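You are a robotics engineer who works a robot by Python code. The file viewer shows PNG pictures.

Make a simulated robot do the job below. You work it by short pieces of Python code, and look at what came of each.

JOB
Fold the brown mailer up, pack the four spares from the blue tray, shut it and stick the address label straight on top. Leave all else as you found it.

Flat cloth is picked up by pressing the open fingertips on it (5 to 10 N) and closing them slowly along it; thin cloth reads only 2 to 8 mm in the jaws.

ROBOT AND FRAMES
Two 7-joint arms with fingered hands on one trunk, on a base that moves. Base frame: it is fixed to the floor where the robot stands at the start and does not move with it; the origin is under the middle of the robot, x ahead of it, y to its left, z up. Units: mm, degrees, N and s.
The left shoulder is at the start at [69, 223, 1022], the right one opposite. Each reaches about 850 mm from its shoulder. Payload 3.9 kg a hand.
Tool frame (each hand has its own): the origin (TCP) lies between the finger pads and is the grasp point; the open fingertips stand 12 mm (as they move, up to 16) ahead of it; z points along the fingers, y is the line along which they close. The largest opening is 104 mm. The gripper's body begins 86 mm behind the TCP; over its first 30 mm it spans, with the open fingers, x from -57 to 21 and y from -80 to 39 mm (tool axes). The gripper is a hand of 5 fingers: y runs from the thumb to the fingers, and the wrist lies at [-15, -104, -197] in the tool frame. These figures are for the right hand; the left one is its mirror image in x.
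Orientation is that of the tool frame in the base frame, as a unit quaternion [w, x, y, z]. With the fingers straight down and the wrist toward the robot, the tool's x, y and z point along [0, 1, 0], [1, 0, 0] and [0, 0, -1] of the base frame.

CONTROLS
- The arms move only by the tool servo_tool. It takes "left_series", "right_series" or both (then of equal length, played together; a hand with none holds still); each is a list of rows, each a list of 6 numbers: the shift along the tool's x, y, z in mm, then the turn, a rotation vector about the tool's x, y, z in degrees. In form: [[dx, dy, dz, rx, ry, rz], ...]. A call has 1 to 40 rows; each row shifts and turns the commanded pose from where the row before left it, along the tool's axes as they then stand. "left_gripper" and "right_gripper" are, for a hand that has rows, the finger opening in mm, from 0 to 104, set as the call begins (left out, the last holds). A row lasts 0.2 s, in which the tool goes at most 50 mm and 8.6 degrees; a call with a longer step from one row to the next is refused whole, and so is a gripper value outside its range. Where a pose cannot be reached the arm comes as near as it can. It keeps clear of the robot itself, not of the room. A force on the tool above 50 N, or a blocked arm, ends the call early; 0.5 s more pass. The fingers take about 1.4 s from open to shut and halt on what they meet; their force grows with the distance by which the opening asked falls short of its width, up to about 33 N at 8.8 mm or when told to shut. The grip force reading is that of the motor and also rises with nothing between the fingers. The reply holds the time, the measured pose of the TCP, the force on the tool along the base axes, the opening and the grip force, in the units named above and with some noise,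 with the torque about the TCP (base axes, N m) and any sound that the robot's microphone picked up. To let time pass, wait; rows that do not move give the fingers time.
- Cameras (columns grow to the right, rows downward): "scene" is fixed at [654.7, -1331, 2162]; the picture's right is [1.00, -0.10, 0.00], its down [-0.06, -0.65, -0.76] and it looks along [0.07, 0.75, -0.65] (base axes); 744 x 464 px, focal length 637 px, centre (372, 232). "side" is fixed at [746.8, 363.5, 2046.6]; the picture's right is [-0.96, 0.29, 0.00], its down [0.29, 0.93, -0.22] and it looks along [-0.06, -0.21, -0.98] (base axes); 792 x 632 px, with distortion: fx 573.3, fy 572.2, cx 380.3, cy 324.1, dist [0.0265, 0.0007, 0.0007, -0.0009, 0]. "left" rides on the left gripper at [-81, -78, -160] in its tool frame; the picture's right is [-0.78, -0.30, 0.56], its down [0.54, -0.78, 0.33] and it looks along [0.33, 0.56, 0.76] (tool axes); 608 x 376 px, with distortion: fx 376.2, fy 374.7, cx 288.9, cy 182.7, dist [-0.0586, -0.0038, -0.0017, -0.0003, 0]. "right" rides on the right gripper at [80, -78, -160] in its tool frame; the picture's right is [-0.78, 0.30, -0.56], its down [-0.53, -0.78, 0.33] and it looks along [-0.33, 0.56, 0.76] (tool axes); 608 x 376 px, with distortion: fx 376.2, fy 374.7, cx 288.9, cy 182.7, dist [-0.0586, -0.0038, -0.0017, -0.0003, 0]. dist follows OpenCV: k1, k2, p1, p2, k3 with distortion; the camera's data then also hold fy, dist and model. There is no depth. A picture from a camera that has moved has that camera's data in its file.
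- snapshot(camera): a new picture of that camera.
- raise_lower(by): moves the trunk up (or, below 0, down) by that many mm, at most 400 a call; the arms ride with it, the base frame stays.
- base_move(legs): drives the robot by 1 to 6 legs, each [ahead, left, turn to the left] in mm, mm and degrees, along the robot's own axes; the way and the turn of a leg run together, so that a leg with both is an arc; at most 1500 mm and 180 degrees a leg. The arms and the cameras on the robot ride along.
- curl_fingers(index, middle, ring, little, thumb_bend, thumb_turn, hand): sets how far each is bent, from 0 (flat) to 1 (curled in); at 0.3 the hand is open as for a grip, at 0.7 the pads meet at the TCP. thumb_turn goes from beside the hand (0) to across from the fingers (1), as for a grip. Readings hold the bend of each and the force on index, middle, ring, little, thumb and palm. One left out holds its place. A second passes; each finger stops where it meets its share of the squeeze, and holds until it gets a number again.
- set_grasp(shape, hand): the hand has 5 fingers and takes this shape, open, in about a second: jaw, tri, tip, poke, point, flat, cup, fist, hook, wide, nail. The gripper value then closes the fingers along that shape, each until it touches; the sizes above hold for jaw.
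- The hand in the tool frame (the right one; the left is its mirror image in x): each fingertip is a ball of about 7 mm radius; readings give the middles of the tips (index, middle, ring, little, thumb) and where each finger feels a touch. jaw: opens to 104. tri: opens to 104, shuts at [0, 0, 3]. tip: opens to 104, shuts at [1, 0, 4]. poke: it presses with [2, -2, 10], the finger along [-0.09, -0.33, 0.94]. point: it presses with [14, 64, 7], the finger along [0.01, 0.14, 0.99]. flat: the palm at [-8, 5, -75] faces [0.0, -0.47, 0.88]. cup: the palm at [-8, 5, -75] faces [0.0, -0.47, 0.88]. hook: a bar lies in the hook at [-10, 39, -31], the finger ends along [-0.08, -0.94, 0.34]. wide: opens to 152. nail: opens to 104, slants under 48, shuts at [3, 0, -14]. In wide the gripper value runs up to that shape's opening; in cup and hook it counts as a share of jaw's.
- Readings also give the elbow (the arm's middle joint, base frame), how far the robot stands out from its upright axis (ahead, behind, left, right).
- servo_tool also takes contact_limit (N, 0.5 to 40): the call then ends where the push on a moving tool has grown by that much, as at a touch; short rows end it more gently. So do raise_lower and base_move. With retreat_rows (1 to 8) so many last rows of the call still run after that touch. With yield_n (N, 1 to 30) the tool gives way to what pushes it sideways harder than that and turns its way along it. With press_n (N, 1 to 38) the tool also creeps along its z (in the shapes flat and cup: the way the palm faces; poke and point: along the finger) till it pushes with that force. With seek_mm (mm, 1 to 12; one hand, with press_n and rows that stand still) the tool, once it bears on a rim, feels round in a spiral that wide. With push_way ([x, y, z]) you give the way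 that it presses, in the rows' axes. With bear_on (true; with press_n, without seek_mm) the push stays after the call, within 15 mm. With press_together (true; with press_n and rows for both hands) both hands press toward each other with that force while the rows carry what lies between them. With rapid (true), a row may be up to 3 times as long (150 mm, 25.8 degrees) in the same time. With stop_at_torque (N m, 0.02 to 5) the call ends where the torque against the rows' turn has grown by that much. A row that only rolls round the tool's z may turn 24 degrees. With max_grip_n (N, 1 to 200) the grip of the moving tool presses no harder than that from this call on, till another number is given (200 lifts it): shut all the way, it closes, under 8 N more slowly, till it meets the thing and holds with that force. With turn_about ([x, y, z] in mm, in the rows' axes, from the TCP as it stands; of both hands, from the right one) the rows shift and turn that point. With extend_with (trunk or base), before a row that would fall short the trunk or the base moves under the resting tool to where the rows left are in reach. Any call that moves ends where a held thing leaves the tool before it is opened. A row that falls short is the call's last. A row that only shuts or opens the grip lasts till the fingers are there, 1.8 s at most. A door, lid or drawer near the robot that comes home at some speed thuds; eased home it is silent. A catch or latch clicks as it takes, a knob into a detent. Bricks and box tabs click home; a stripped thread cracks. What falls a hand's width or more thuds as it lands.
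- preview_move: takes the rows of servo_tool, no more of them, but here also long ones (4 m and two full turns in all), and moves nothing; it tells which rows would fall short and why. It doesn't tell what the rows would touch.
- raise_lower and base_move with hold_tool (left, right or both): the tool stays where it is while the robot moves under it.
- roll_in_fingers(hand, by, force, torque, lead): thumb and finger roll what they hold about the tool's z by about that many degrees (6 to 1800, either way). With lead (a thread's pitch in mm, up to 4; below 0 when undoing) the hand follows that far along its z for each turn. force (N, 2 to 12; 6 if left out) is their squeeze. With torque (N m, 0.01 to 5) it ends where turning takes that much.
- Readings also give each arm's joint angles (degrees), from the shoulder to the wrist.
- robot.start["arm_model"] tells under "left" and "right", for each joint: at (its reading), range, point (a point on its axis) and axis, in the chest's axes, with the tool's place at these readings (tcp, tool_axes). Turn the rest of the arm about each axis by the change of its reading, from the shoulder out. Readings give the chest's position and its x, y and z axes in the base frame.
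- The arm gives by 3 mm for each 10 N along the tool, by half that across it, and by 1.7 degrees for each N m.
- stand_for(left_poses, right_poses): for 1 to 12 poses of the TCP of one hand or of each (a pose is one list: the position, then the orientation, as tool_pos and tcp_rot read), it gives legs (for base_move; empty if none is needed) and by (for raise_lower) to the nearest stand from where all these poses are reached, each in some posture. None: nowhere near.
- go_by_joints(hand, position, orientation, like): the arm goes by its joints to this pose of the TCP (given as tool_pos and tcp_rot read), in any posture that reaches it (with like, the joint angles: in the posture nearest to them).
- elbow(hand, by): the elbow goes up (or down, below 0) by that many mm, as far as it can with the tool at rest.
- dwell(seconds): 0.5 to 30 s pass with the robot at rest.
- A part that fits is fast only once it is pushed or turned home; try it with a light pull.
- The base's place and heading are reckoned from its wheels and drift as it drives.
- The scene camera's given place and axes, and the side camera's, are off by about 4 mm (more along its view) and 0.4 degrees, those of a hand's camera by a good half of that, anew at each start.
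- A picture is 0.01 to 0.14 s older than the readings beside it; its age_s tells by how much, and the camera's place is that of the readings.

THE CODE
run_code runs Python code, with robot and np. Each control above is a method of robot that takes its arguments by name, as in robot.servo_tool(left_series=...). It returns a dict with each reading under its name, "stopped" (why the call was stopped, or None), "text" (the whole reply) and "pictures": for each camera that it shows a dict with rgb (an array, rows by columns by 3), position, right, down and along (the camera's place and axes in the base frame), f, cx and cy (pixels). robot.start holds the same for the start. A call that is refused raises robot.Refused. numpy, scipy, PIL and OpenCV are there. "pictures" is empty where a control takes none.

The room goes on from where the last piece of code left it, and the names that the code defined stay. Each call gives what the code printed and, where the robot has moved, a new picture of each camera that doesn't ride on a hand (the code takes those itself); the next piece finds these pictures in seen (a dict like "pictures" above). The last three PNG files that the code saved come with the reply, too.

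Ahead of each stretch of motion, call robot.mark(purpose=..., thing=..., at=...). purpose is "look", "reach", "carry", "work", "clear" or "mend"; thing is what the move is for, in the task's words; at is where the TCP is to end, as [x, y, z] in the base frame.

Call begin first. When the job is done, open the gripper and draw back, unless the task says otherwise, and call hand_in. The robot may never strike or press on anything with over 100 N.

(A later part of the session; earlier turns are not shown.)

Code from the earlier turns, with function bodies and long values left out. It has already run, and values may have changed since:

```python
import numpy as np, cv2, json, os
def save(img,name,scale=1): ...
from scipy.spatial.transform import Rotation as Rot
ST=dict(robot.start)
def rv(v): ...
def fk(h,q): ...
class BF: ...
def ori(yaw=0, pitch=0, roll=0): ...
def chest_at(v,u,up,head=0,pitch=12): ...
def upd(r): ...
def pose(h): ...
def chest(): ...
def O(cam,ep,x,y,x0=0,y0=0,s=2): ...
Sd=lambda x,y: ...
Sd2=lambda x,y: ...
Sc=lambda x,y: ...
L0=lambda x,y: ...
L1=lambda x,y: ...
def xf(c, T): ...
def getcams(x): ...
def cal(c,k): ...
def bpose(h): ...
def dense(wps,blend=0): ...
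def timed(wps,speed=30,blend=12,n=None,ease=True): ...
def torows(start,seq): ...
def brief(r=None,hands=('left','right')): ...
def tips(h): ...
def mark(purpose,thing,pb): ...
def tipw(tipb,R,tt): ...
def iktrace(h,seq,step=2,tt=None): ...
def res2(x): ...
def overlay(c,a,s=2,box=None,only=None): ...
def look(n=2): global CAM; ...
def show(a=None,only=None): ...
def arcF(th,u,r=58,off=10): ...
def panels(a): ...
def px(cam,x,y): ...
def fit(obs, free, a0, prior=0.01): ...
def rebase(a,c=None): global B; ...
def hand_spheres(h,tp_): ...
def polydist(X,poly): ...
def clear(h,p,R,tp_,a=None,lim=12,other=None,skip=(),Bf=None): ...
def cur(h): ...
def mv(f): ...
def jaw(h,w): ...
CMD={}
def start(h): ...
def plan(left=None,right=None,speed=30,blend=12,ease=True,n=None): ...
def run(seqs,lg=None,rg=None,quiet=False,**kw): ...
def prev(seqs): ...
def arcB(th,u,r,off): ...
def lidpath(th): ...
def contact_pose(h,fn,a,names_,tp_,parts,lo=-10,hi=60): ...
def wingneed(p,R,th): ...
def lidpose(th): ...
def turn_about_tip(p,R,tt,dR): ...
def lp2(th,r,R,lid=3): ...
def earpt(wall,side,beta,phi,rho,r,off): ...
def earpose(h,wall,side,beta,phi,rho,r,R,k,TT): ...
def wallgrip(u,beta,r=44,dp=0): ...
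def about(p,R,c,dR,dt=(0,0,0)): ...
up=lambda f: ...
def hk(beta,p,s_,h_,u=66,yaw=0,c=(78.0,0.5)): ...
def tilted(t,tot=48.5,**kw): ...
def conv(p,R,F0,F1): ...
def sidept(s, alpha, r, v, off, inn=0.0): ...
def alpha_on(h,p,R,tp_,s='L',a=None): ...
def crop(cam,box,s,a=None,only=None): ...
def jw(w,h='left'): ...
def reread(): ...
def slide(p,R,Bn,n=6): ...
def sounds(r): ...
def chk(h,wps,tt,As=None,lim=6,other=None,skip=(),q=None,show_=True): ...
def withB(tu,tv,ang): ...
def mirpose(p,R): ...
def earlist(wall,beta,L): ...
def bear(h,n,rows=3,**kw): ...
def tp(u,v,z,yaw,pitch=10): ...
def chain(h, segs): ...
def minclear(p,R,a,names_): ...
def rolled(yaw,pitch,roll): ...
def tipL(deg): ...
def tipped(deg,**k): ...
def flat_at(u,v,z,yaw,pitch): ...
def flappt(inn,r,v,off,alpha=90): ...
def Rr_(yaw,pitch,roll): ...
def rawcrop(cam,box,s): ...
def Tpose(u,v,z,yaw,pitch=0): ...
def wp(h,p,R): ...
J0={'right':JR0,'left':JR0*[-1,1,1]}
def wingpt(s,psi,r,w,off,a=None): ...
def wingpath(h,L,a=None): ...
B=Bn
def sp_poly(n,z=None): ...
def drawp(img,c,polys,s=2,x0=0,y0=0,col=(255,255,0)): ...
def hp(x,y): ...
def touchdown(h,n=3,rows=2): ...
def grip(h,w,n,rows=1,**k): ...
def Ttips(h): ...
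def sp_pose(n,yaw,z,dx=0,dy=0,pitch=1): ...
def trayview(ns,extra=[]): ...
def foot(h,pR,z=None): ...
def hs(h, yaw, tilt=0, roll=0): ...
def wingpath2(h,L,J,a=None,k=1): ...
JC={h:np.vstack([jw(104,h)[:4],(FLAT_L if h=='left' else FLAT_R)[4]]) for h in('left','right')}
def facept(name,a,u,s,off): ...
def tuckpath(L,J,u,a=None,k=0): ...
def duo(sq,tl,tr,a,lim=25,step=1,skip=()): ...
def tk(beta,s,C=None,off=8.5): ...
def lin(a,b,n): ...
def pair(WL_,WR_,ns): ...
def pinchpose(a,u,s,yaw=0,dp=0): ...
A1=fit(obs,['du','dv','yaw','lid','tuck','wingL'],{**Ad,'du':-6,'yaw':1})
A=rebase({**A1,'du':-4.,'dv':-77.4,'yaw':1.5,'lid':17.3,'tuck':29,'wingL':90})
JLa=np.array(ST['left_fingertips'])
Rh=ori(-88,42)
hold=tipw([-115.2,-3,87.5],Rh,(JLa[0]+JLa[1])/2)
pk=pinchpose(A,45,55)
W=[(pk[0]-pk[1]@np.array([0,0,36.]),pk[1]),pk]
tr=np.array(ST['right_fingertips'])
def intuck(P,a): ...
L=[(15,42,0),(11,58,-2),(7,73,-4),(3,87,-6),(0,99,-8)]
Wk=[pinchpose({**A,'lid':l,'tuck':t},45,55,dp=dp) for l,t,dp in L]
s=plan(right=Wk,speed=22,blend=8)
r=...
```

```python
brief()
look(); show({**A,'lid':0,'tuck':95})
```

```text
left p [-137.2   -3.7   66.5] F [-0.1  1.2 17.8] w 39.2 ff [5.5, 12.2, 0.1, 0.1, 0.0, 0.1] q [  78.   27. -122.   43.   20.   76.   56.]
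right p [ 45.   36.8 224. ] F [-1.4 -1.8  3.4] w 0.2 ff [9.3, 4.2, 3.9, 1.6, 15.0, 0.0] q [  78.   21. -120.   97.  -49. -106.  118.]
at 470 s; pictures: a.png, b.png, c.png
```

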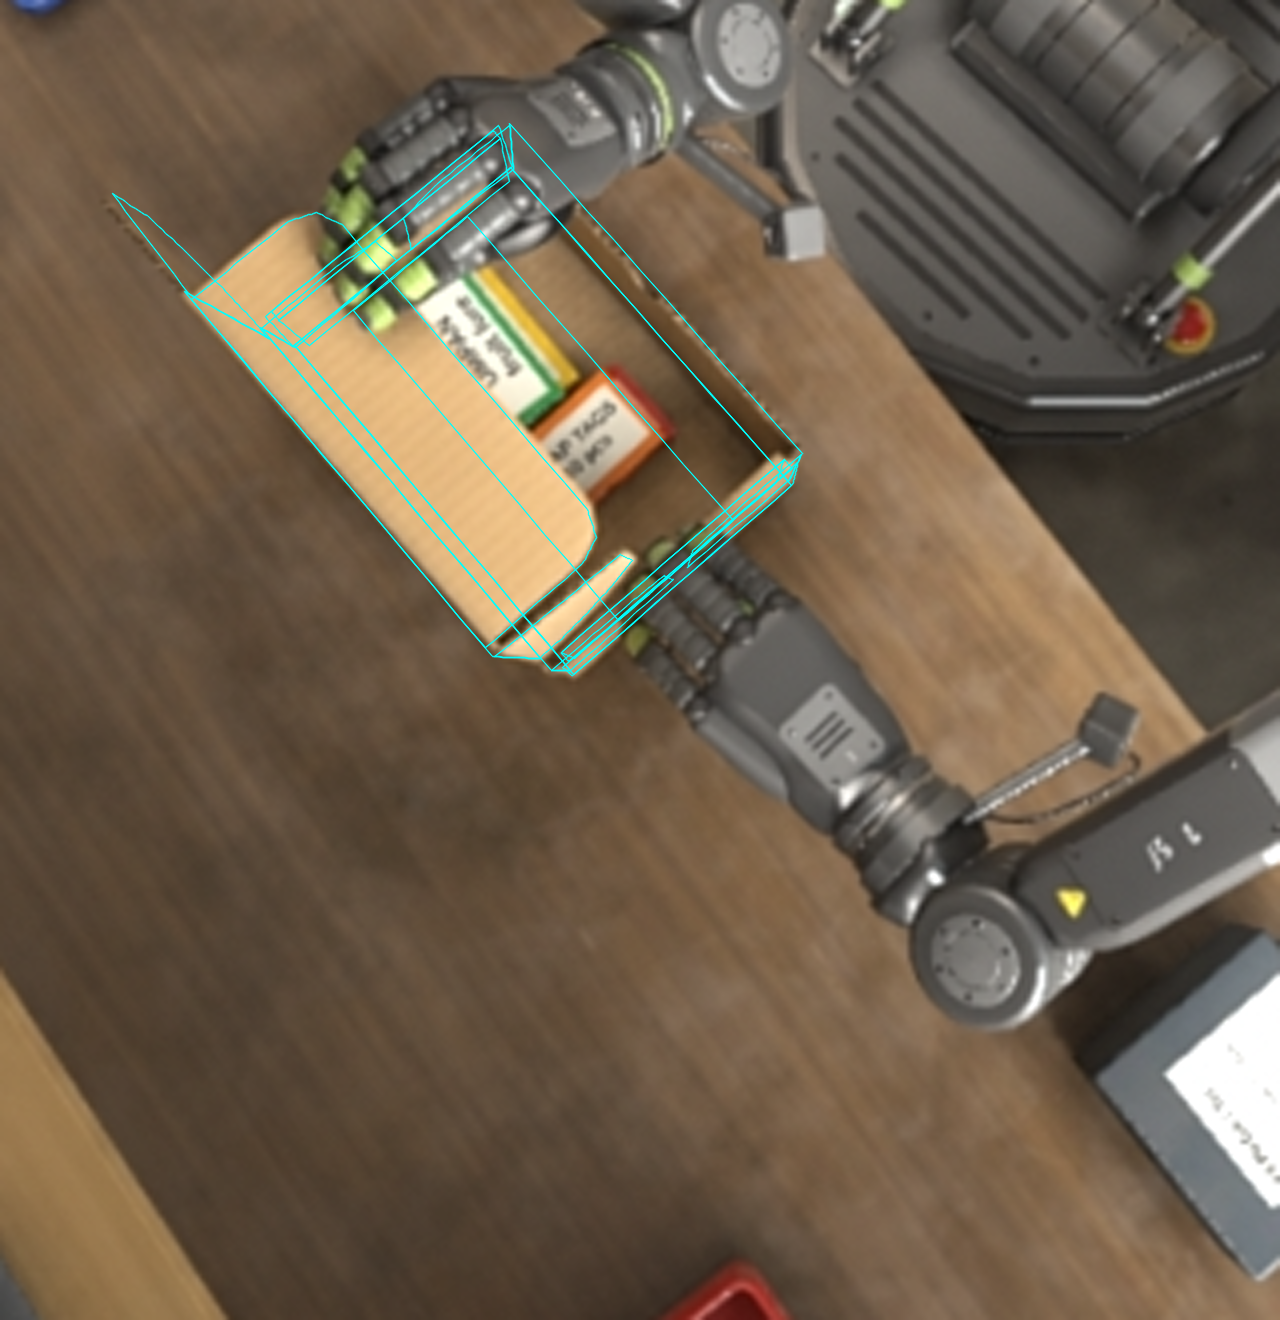

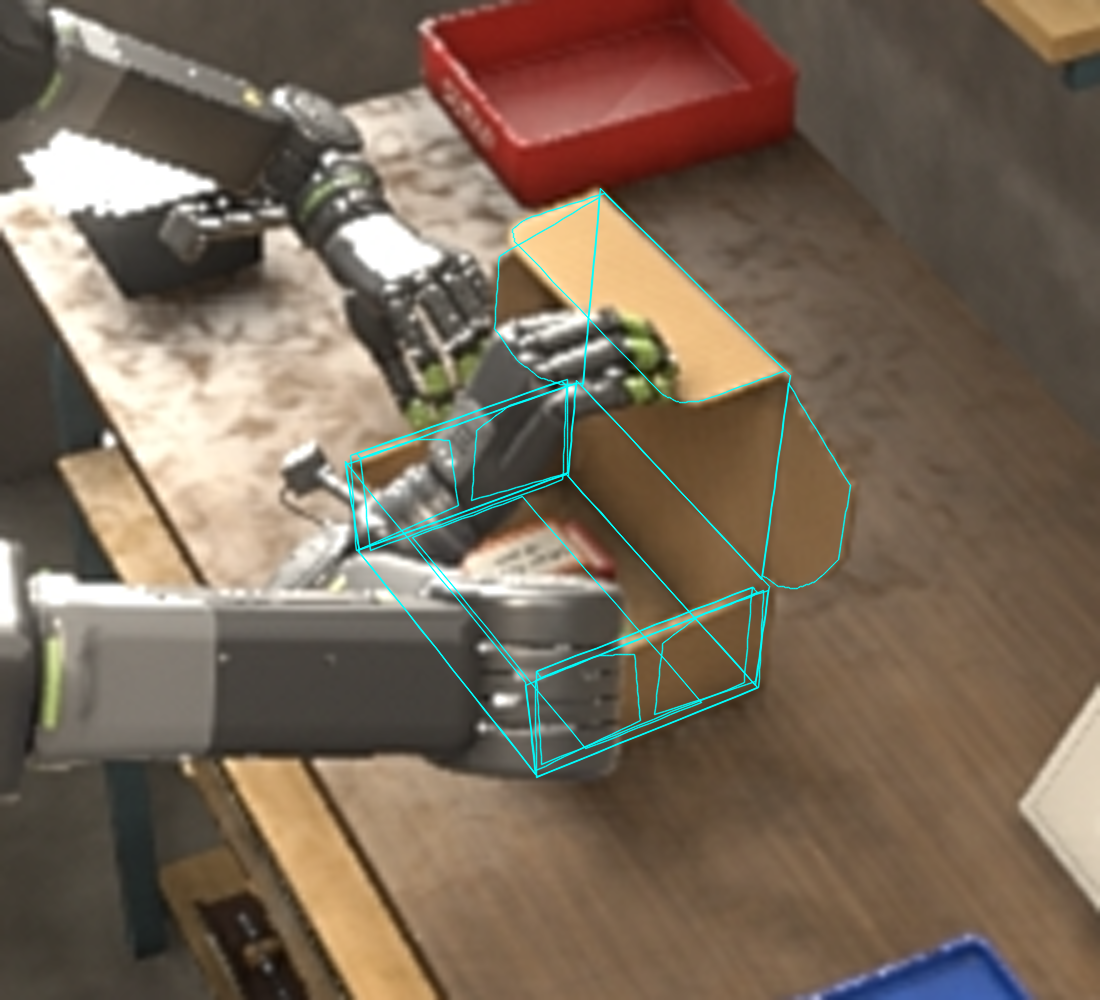

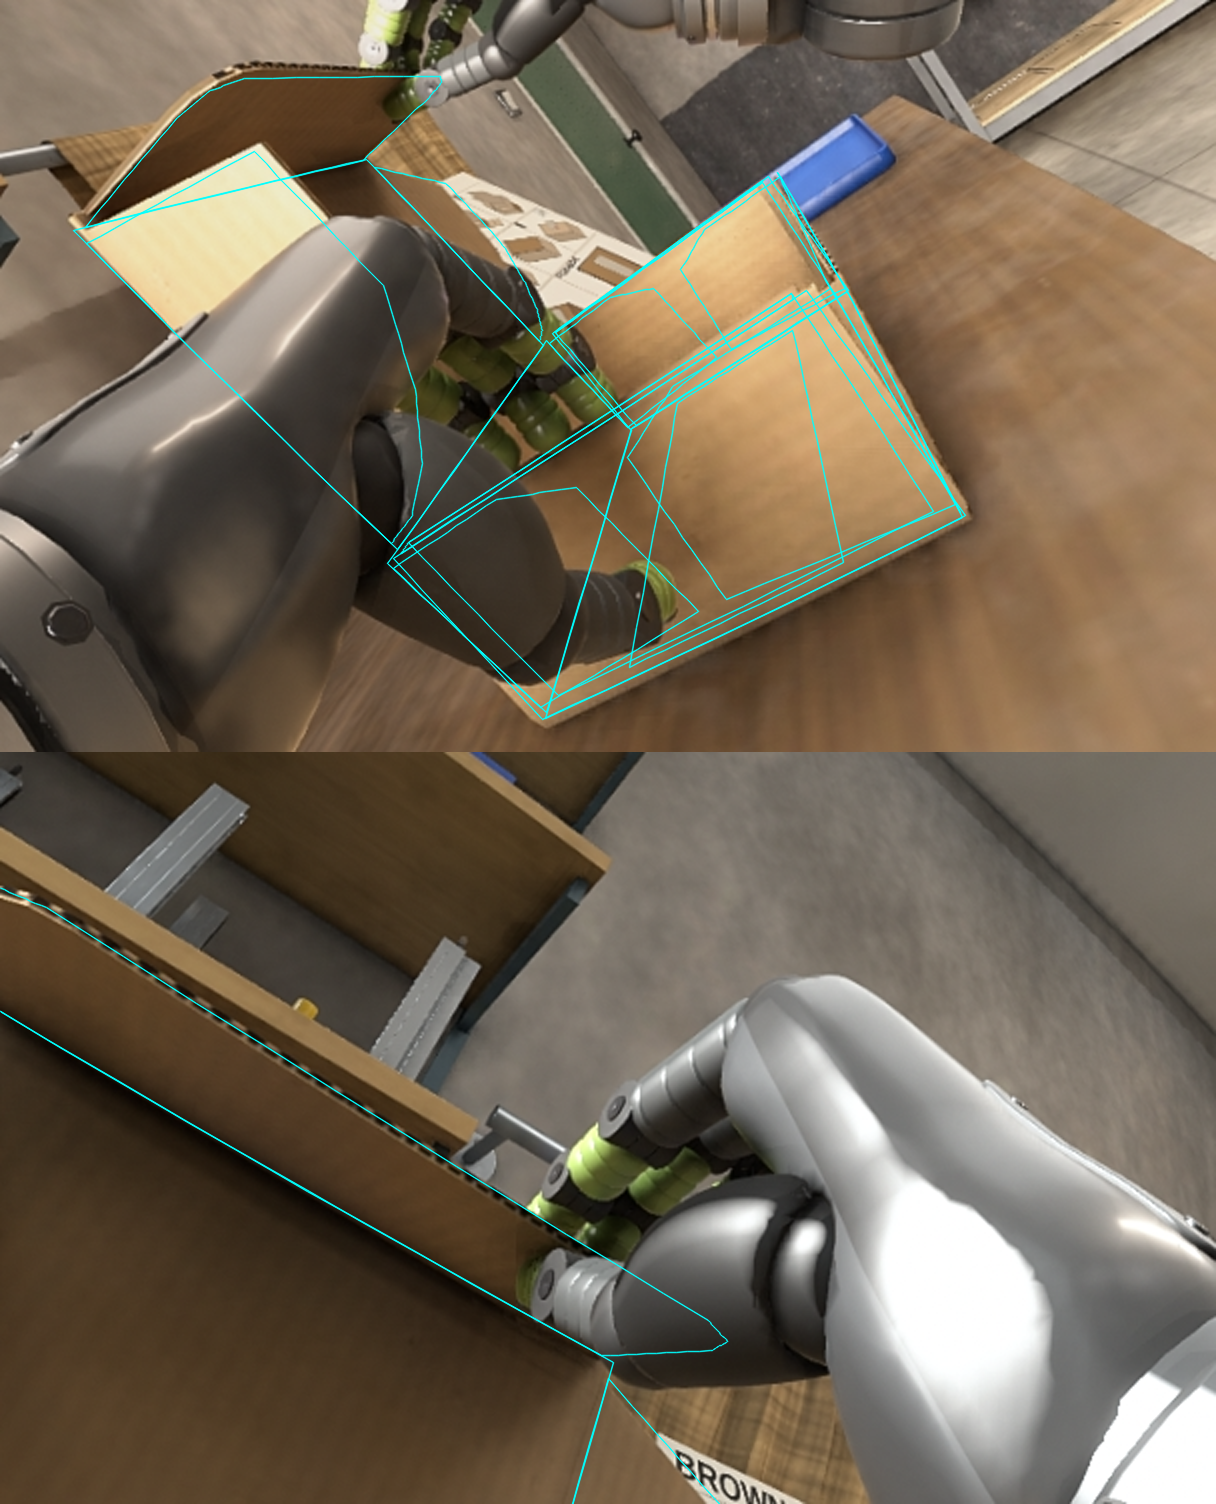

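```python
print(bpose('right')[0], pinchpose({**A,'lid':0,'tuck':95},45,55)[0])
p0,R0=bpose('right'); print(np.degrees(Rot.from_matrix(R0@pinchpose({**A,'lid':0,'tuck':95},45,55)[1].T).as_rotvec()) if 'Rot' in globals() else '')
W=[pinchpose({**A,'lid':l,'tuck':t},45,55,dp=d) for l,t,d in [(3,80,-3),(6,65,-2),(9,52,0)]]
chk('right',W,np.array(ST['right_fingertips']),None,other=cur('left'))
for w in W: print(w[0].round(1))
```

```text
[ 45.   36.8 224. ] [ 44.2  37.  225.7]
[-4.  -0.3  0.1]
0 [ 44  30 238] q [ 51  28 -80 107 -58 -80  93] err 0 0 elb [ 354 -256  195] {}
1 [ 44  26 250] q [ 41  23 -61 114 -47 -73  73] err 0 0 elb [ 336 -284  155] {}
2 [ 44  23 259] q [ 38  18 -51 117 -37 -73  58] err 0 0 elb [ 309 -293  137] {}
[ 44.2  30.4 238.5]
[ 44.1  26.4 250.1]
[ 44.1  23.5 258.5]
at 470 s; pictures: none, as the robot has not moved
```

```python
mark('work','tuck flap of the mailer: ease back after creasing',W[-1][0])
s=plan(right=W,speed=18,blend=4); print(len(s['right']))
r=run(s,max_grip_n=10)
r=upd(robot.dwell(seconds=0.5)) if False else r
```

```text
11
  # left_touch: [[-5.5, 23.8, 7.7], [12.5, 25.2, 9.9], -, -, -]
  # right_touch: [[6.0, 2.5, 4.3], [-10.4, 2.2, 3.7], [-26.3, 1.3, -0.9], [-42.0, 2.3, -8.0], [0.0, -0.6, 3.9]]
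  # right joints allow a turn about the tool's z of: [90.0, -110.0]
  # stops so far: 1, the hardest at 52 N
right p [ 44.2  23.8 257.8] F [-0.8 -0.1  0.2] w 0.2 ff [4.5, 1.8, 1.3, 2.9, 9.9, 0.1] q [  84.   30. -101.  118.  -15.  -95.  100.]
at 472 s; pictures: scene, side
```

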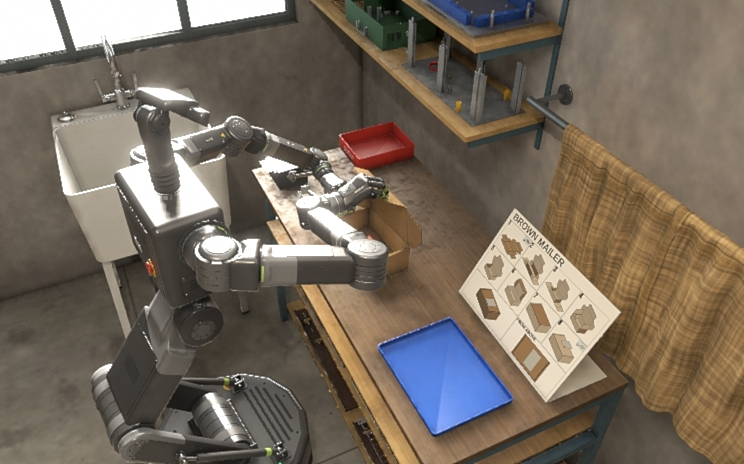

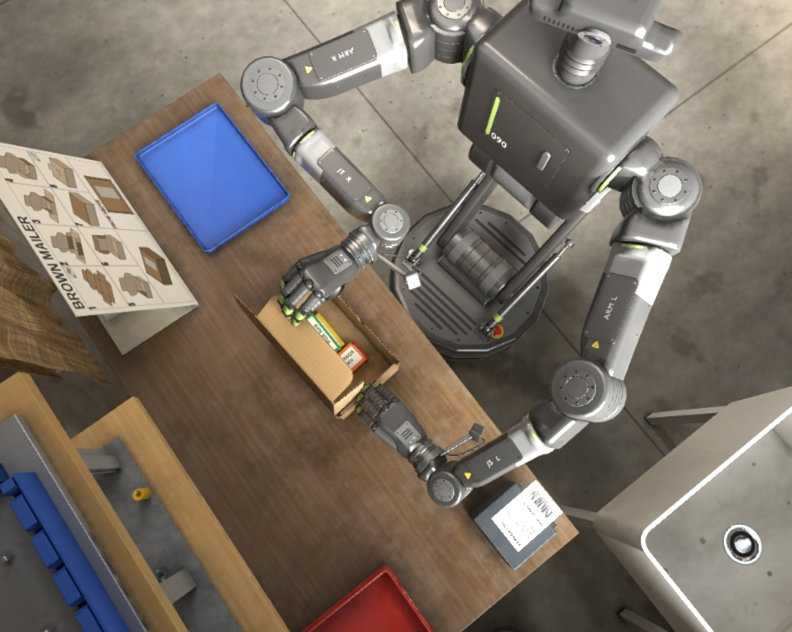

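```python
p0,R0=bpose('right'); z=R0[:,2]
A.update(lid=9,tuck=50)
Wp,aa=wingpath2('right',[(0,42,10,0,88,50),(25,52,10,0,88,52),(50,60,10,0,88,53),(80,68,10,0,88,53),(110,75,10,0,88,53),(140,80,10,0,88,53),(171,84,10,0,88,53)],JC['right'],a=A)
for w in Wp: print(w[0].round())
W=[(p0-z*45,R0),(np.array([150,-50,250.]),ori(20,55,-25))]
q=chk('right',W,jw(40,'right'),A,other=cur('left'),lim=15)
q=chk('right',[(Wp[0][0]+[55,-35,-8],Wp[0][1])]+Wp,JC['right'],[A]+aa,other=cur('left'),lim=12,q=q)
print(JC['right'])
```

```text
0 off 10.5
25 off 9.0
50 off 8.5
80 off 9.5
110 off 10.0
140 off 11.0
171 off 11.0
[178.  35. 186.]
[169.   7. 185.]
[151. -15. 183.]
[121. -30. 182.]
[ 87. -32. 181.]
[ 57. -20. 182.]
[ 36.   4. 184.]
0 [ 44 -13 283] q [ 54  25 -67 126 -29 -91  68] err 0 0 elb [ 343 -241  202] {}
1 [150 -50 250] q [ 47  64 -66 139 -24 -54  63] err 0 0 elb [ 514 -356  274] {}
0 [233   0 178] q [  75   60 -100   68    6   59  160] err 0 0 elb [ 496 -302  325] {}
1 [178  35 186] q [  81   51 -108   65   13   55  159] err 0 0 elb [ 462 -262  335] {'ring_tip/wingR': 0, 'middle_tip/wingR': 2, 'index_tip/wingR': 3, 'little_tip/wingR': 4, 'index/wingR': 6, 'ring/wingR': 8}
2 [169   7 185] q [  81   60 -109   85   22   36  149] err 0 0 elb [ 499 -302  343] {'ring_tip/wingR': 0, 'middle_tip/wingR': 0, 'index_tip/wingR': 1, 'little_tip/wingR': 9, 'index/wingR': 9}
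3 [151 -15 183] q [  75   66 -102   99   36   21  132] err 0 0 elb [ 516 -330  332] {'index_tip/wingR': 0, 'middle_tip/wingR': 0, 'ring_tip/wingR': 1}
4 [121 -30 182] q [ 60  66 -86 111  94  10  70] err 0 0 elb [ 518 -345  302] {'index_tip/wingR': 0, 'middle_tip/wingR': 1, 'ring_tip/wingR': 4}
5 [ 87 -32 181] q [  70   61 -101  116  134   26   33] err 0 0 elb [ 501 -314  313] {'index_tip/wingR': 0, 'middle_tip/wingR': 1, 'ring_tip/wingR': 6}
6 [ 57 -20 182] q [  71   54 -101  117  146   37   23] err 0 0 elb [ 477 -285  304] {'index_tip/wingR': 0, 'middle_tip/wingR': 2, 'ring_tip/wingR': 8}
7 [ 36   4 184] q [  71   48 -100  114  152   42   19] err 0 0 elb [ 451 -262  295] {'index_tip/wingR': 0, 'middle_tip/wingR': 2, 'middle/wingR': 7, 'index_tip/lid': 8, 'ring_tip/wingR': 8, 'middle_tip/lid': 10}
[[  5.8  56.8   3. ]
 [-10.9  58.9   3.3]
 [-26.7  59.   -0.2]
 [-42.6  55.6 -18.2]
 [107.  -46.  -90. ]]
at 472 s; pictures: none, as the robot has not moved
```

```python
mark('clear','tuck flap of the mailer',W[0][0])
r=grip('right',36,200,rows=1); brief(r,['right'])
Wa=(Wp[0][0]+[55,-45,0],Wp[0][1])
W=[(p0-z*48,R0),(np.array([140,-60,262.]),ori(25,60,-15)),Wa]
s=plan(right=W,speed=34,blend=15); print(len(s['right']))
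for i in range(0,len(s['right']),2):
    print(i,s['right'][i][0].round(),clear('right',*s['right'][i],jw(36,'right'),A,lim=10,other=cur('left')))
prev(s)
```

```text
# left_mean force: [-0.67, -0.43, 18.57]
  # left_touch: [[-5.4, 24.5, 8.2], [12.0, 25.0, 9.8], -, -, -]
  # right_mean force: [-0.07, 0.17, 0.28]
  # right joints allow a turn about the tool's z of: [90.0, -110.0]
  # stops so far: 1, the hardest at 52 N
right p [ 44.2  23.7 257.9] F [-0.4 -0.1  0.6] w 35.3 ff [0.0, 0.0, 0.0, 0.1, 0.0, 0.0] q [  84.   30. -101.  118.  -15.  -95.  100.]
25
0 [ 44.  14. 264.] {}
2 [ 59. -22. 281.] {}
4 [101. -42. 271.] {}
6 [140. -58. 261.] {}
8 [152. -54. 252.] {}
10 [162. -48. 244.] {}
12 [173. -42. 235.] {}
14 [184. -37. 226.] {}
16 [195. -31. 217.] {}
18 [205. -25. 209.] {}
20 [216. -19. 200.] {}
22 [227. -14. 191.] {}
24 [233. -10. 186.] {}
every row is in reach
at 474 s; pictures: scene, side
```

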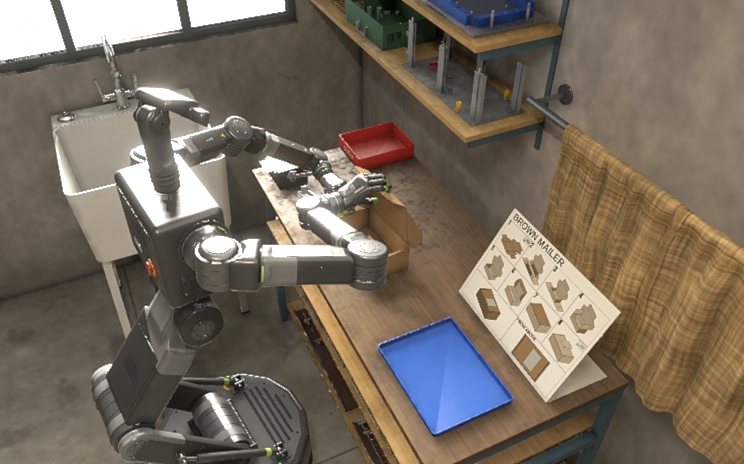

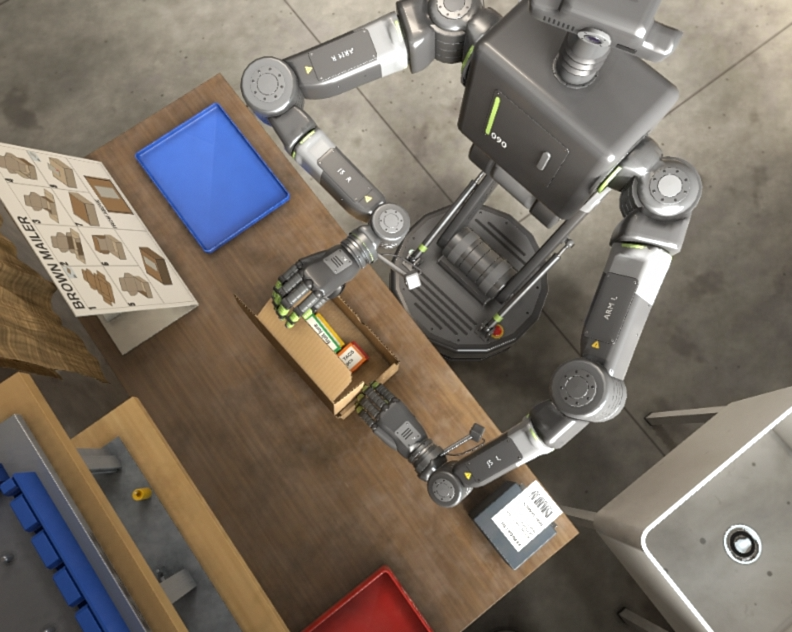

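```python
mark('reach','right wing of the lid',Wa[0])
r=run(s)
look(); show(A)
```

```text
# left_touch: [[-5.3, 24.0, 8.0], [12.3, 25.0, 9.4], -, -, -]
  # right joints allow a turn about the tool's z of: [0.0, -70.0]
  # stops so far: 1, the hardest at 52 N
right p [234.2 -10.2 187.4] F [-0.5 -0.2 -0.3] w 35.3 ff [0.1, 0.0, 0.1, 0.1, 0.1, 0.1] q [ 64.  62. -82.  72.  -6.  58. 167.]
at 480 s; pictures: scene, side, a.png, b.png, c.png
```

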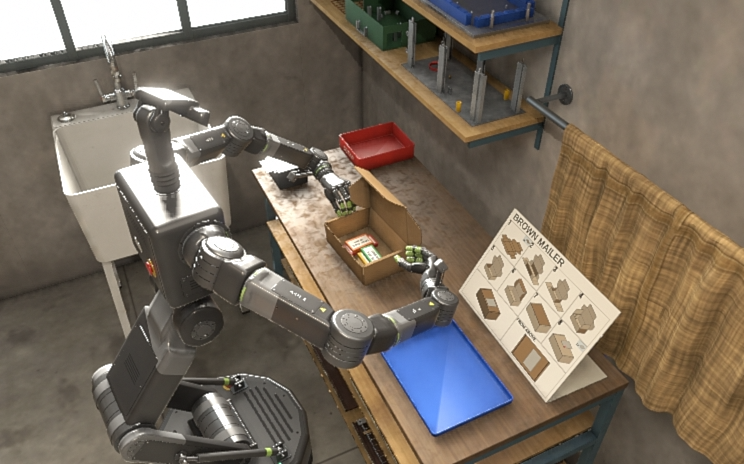

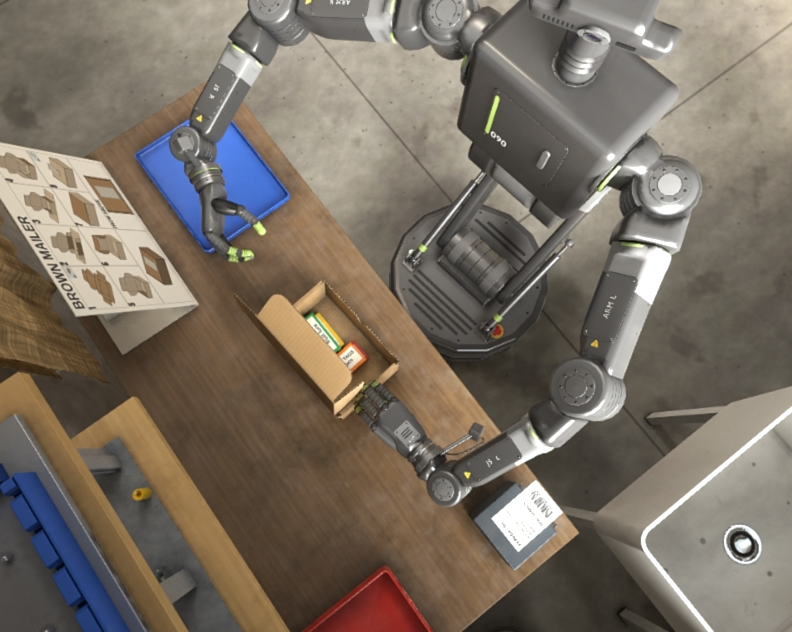

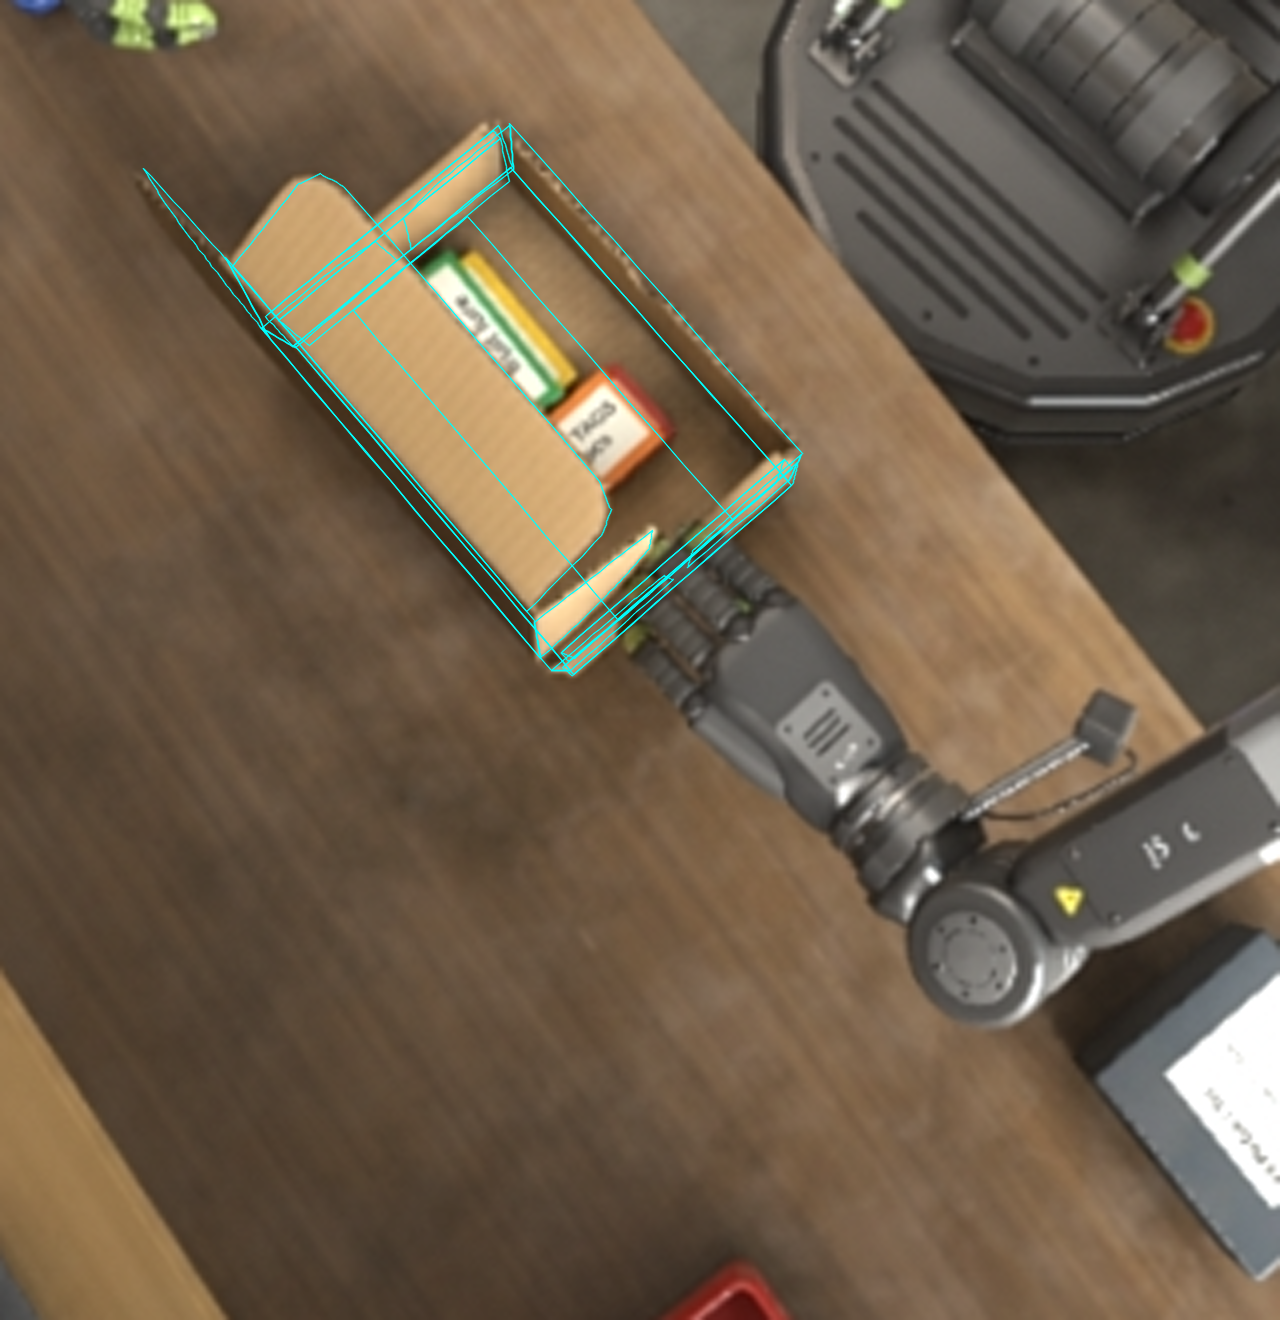

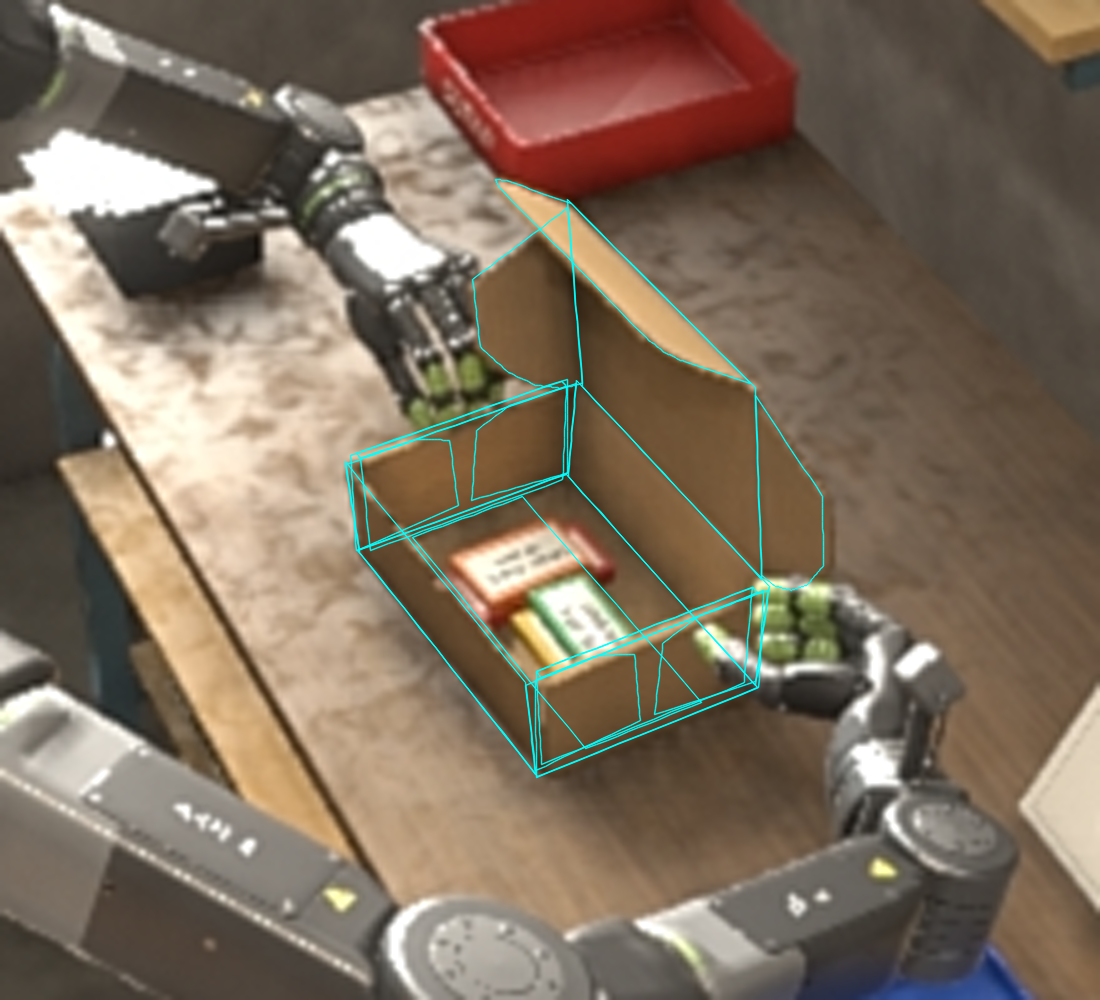

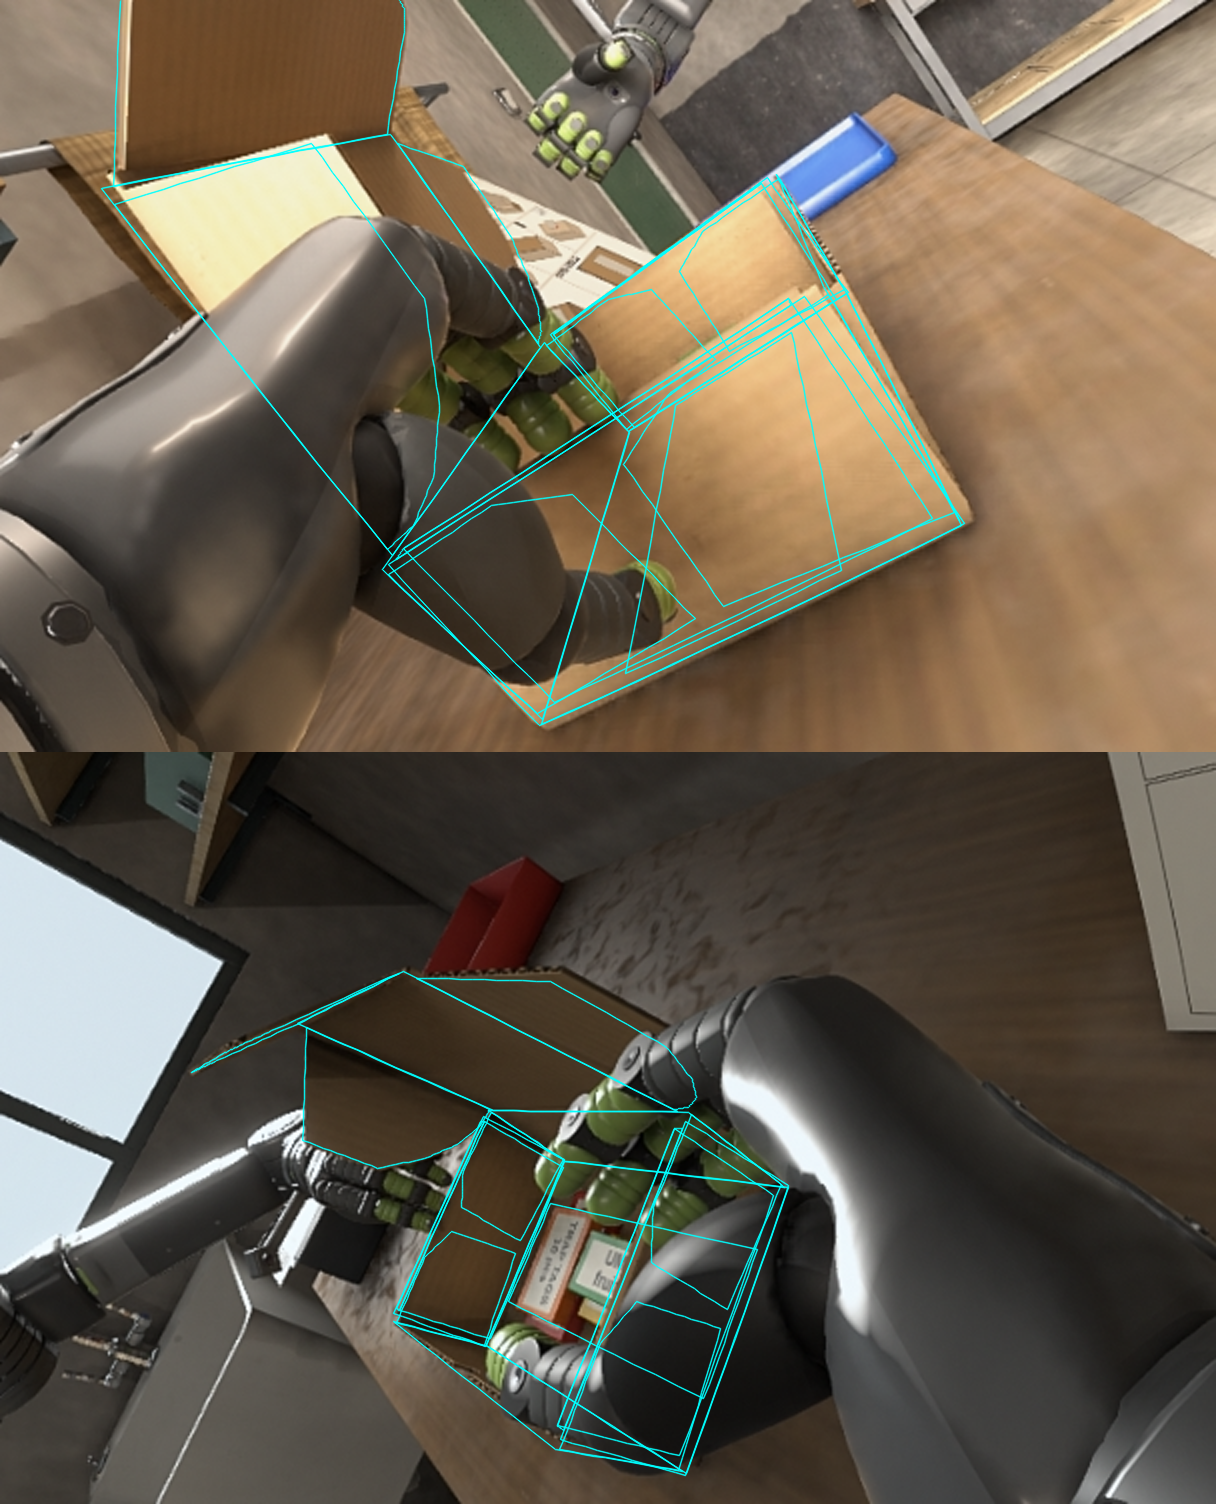

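```python
A.update(wingR=-4)
def wpath(L,k=1):
    W=[];aa=[]
    for psi,lid,yaw,r_,w_ in L:
        w,a=wingpath2('right',[(psi,yaw,10,0,r_,w_)],JC['right'],a={**A,'lid':lid},k=k); W+=w; aa+=a
    return W,aa
Wp,aa=wpath([(-4,9,42,78,48),(12,17,47,78,50),(30,20,53,78,50),(55,17,61,78,50),(82,12,68,78,50),(110,7,75,78,50),(140,1,80,78,51),(171,-4,84,78,52)])
App=[(Wp[0][0]+[42,12,0],Wp[0][1]),(Wp[0][0]+[6,11,0],Wp[0][1])]
q=chk('right',App+Wp,JC['right'],[A,A]+aa,other=cur('left'),lim=14,skip=())
mark('reach','right wing of the lid',Wp[0][0])
r=upd(robot.curl_fingers(hand='right',index=0.3,middle=0.3,ring=0.3,little=0.3,thumb_bend=0,thumb_turn=0)); brief(r,['right']); print(np.array(ST['right_fingertips']))
```

```text
-4 off 11.0
12 off 12.0
30 off 11.0
55 off 8.5
82 off 9.5
110 off 10.0
140 off 9.0
171 off 9.0
0 [217  51 177] q [  75   48 -100   52    7   64  162] err 0 0 elb [ 453 -258  314] {}
1 [181  50 177] q [  79   47 -107   57   13   59  159] err 0 0 elb [ 448 -250  325] {'ring_tip/wingR': 11, 'middle_tip/wingR': 13, 'index_tip/wingR': 14}
2 [175  39 177] q [  80   49 -109   62   15   56  157] err 0 0 elb [ 455 -255  331] {'ring_tip/wingR': 0, 'middle_tip/wingR': 2, 'index_tip/wingR': 3, 'little_tip/wingR': 5, 'index/wingR': 5, 'ring/wingR': 7}
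3 [174  14 174] q [  81   56 -110   76   18   45  152] err 0 0 elb [ 485 -285  338] {'ring_tip/wingR': 0, 'middle_tip/wingR': 3, 'index_tip/wingR': 6, 'little_tip/wingR': 8, 'ring/wingR': 11, 'index/wingR': 12}
4 [166  -8 169] q [  78   62 -107   88   24   34  144] err 0 0 elb [ 505 -311  335] {'ring_tip/wingR': 0, 'middle_tip/wingR': 2, 'index_tip/wingR': 6, 'little_tip/wingR': 11, 'ring/wingR': 14}
5 [145 -25 166] q [ 68  66 -97 101  40  19 125] err 0 0 elb [ 517 -336  317] {'ring_tip/wingR': 0, 'middle_tip/wingR': 0, 'index_tip/wingR': 1}
6 [119 -31 169] q [ 51  64 -78 109  90   8  70] err 0 0 elb [ 515 -351  282] {'index_tip/wingR': 0, 'middle_tip/wingR': 0, 'ring_tip/wingR': 4}
7 [ 88 -26 174] q [ 67  60 -98 114 133  25  33] err 0 0 elb [ 499 -314  303] {'index_tip/wingR': 0, 'middle_tip/wingR': 1, 'ring_tip/wingR': 6}
8 [ 58  -6 178] q [  70   53 -101  113  145   35   25] err 0 0 elb [ 472 -281  301] {'index_tip/wingR': 0, 'middle_tip/wingR': 0, 'ring_tip/wingR': 4}
9 [ 37  25 177] q [  71   46 -100  108  151   40   21] err 0 0 elb [ 444 -257  294] {'middle_tip/wingR': 0, 'ring_tip/wingR': 2, 'index_tip/wingR': 2, 'middle/wingR': 6, 'middle_tip/lid': 8, 'ring_tip/lid': 10}
  # left_mean force: [-0.37, 0.52, 17.49]
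  # left_touch: [[-6.2, 23.9, 8.0], [11.9, 24.1, 9.2], -, -, -]
  # right_mean force: [-0.14, -0.16, 0.03]
  # stops so far: 1, the hardest at 52 N
right p [234.1 -10.2 187.5] F [ 0.4  0.5 -0.7] w 129.5 ff [0.0, 0.0, 0.0, 0.0, 0.0, 0.1] q [ 64.  62. -82.  72.  -6.  58. 167.]
[[  6.1  56.9   3.2]
 [-11.6  57.6   4.4]
 [-28.   59.8   0.1]
 [-42.9  56.3 -19. ]
 [ 59.1 -74.8 -22.9]]
at 482 s; pictures: scene, side
```

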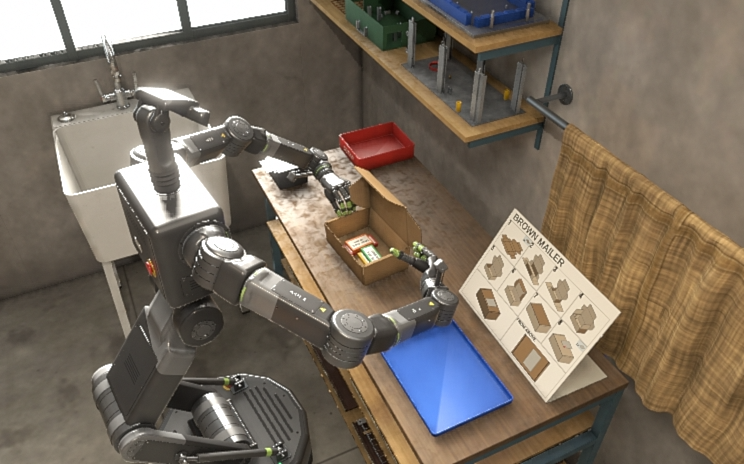

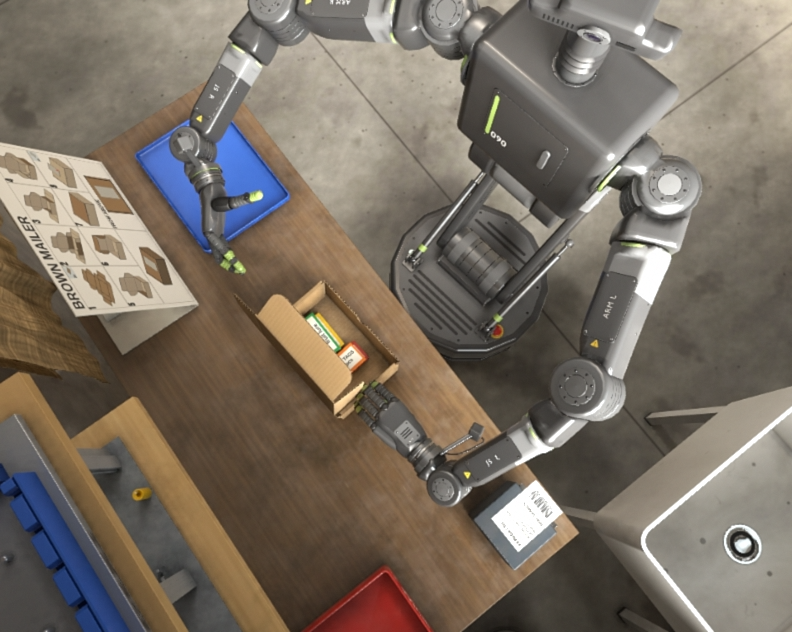

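```python
CMD.pop('right',None)
s={'right':chain('right',[(App,26,14)])}
print(len(s['right'])); r=run(s); print(np.array(ST['right_fingertips'])[4])
look(1); show(A)
```

```text
6
right off aim by [ 0.1  1.9 -2.4]
  # left_touch: [[-5.7, 24.2, 7.9], [12.9, 25.1, 8.5], -, -, -]
  # right joints allow a turn about the tool's z of: [0.0, -40.0]
  # stops so far: 1, the hardest at 52 N
right p [180.8  52.  174.2] F [ 0.  -0.2 -0.7] w 156.8 ff [0.0, 0.0, 0.1, 0.1, 0.1, 0.1] q [ 67.  48. -82.  56.  -8.  59. 169.]
[107.4 -45.7 -89.9]
at 483 s; pictures: scene, side, a.png, b.png, c.png
```

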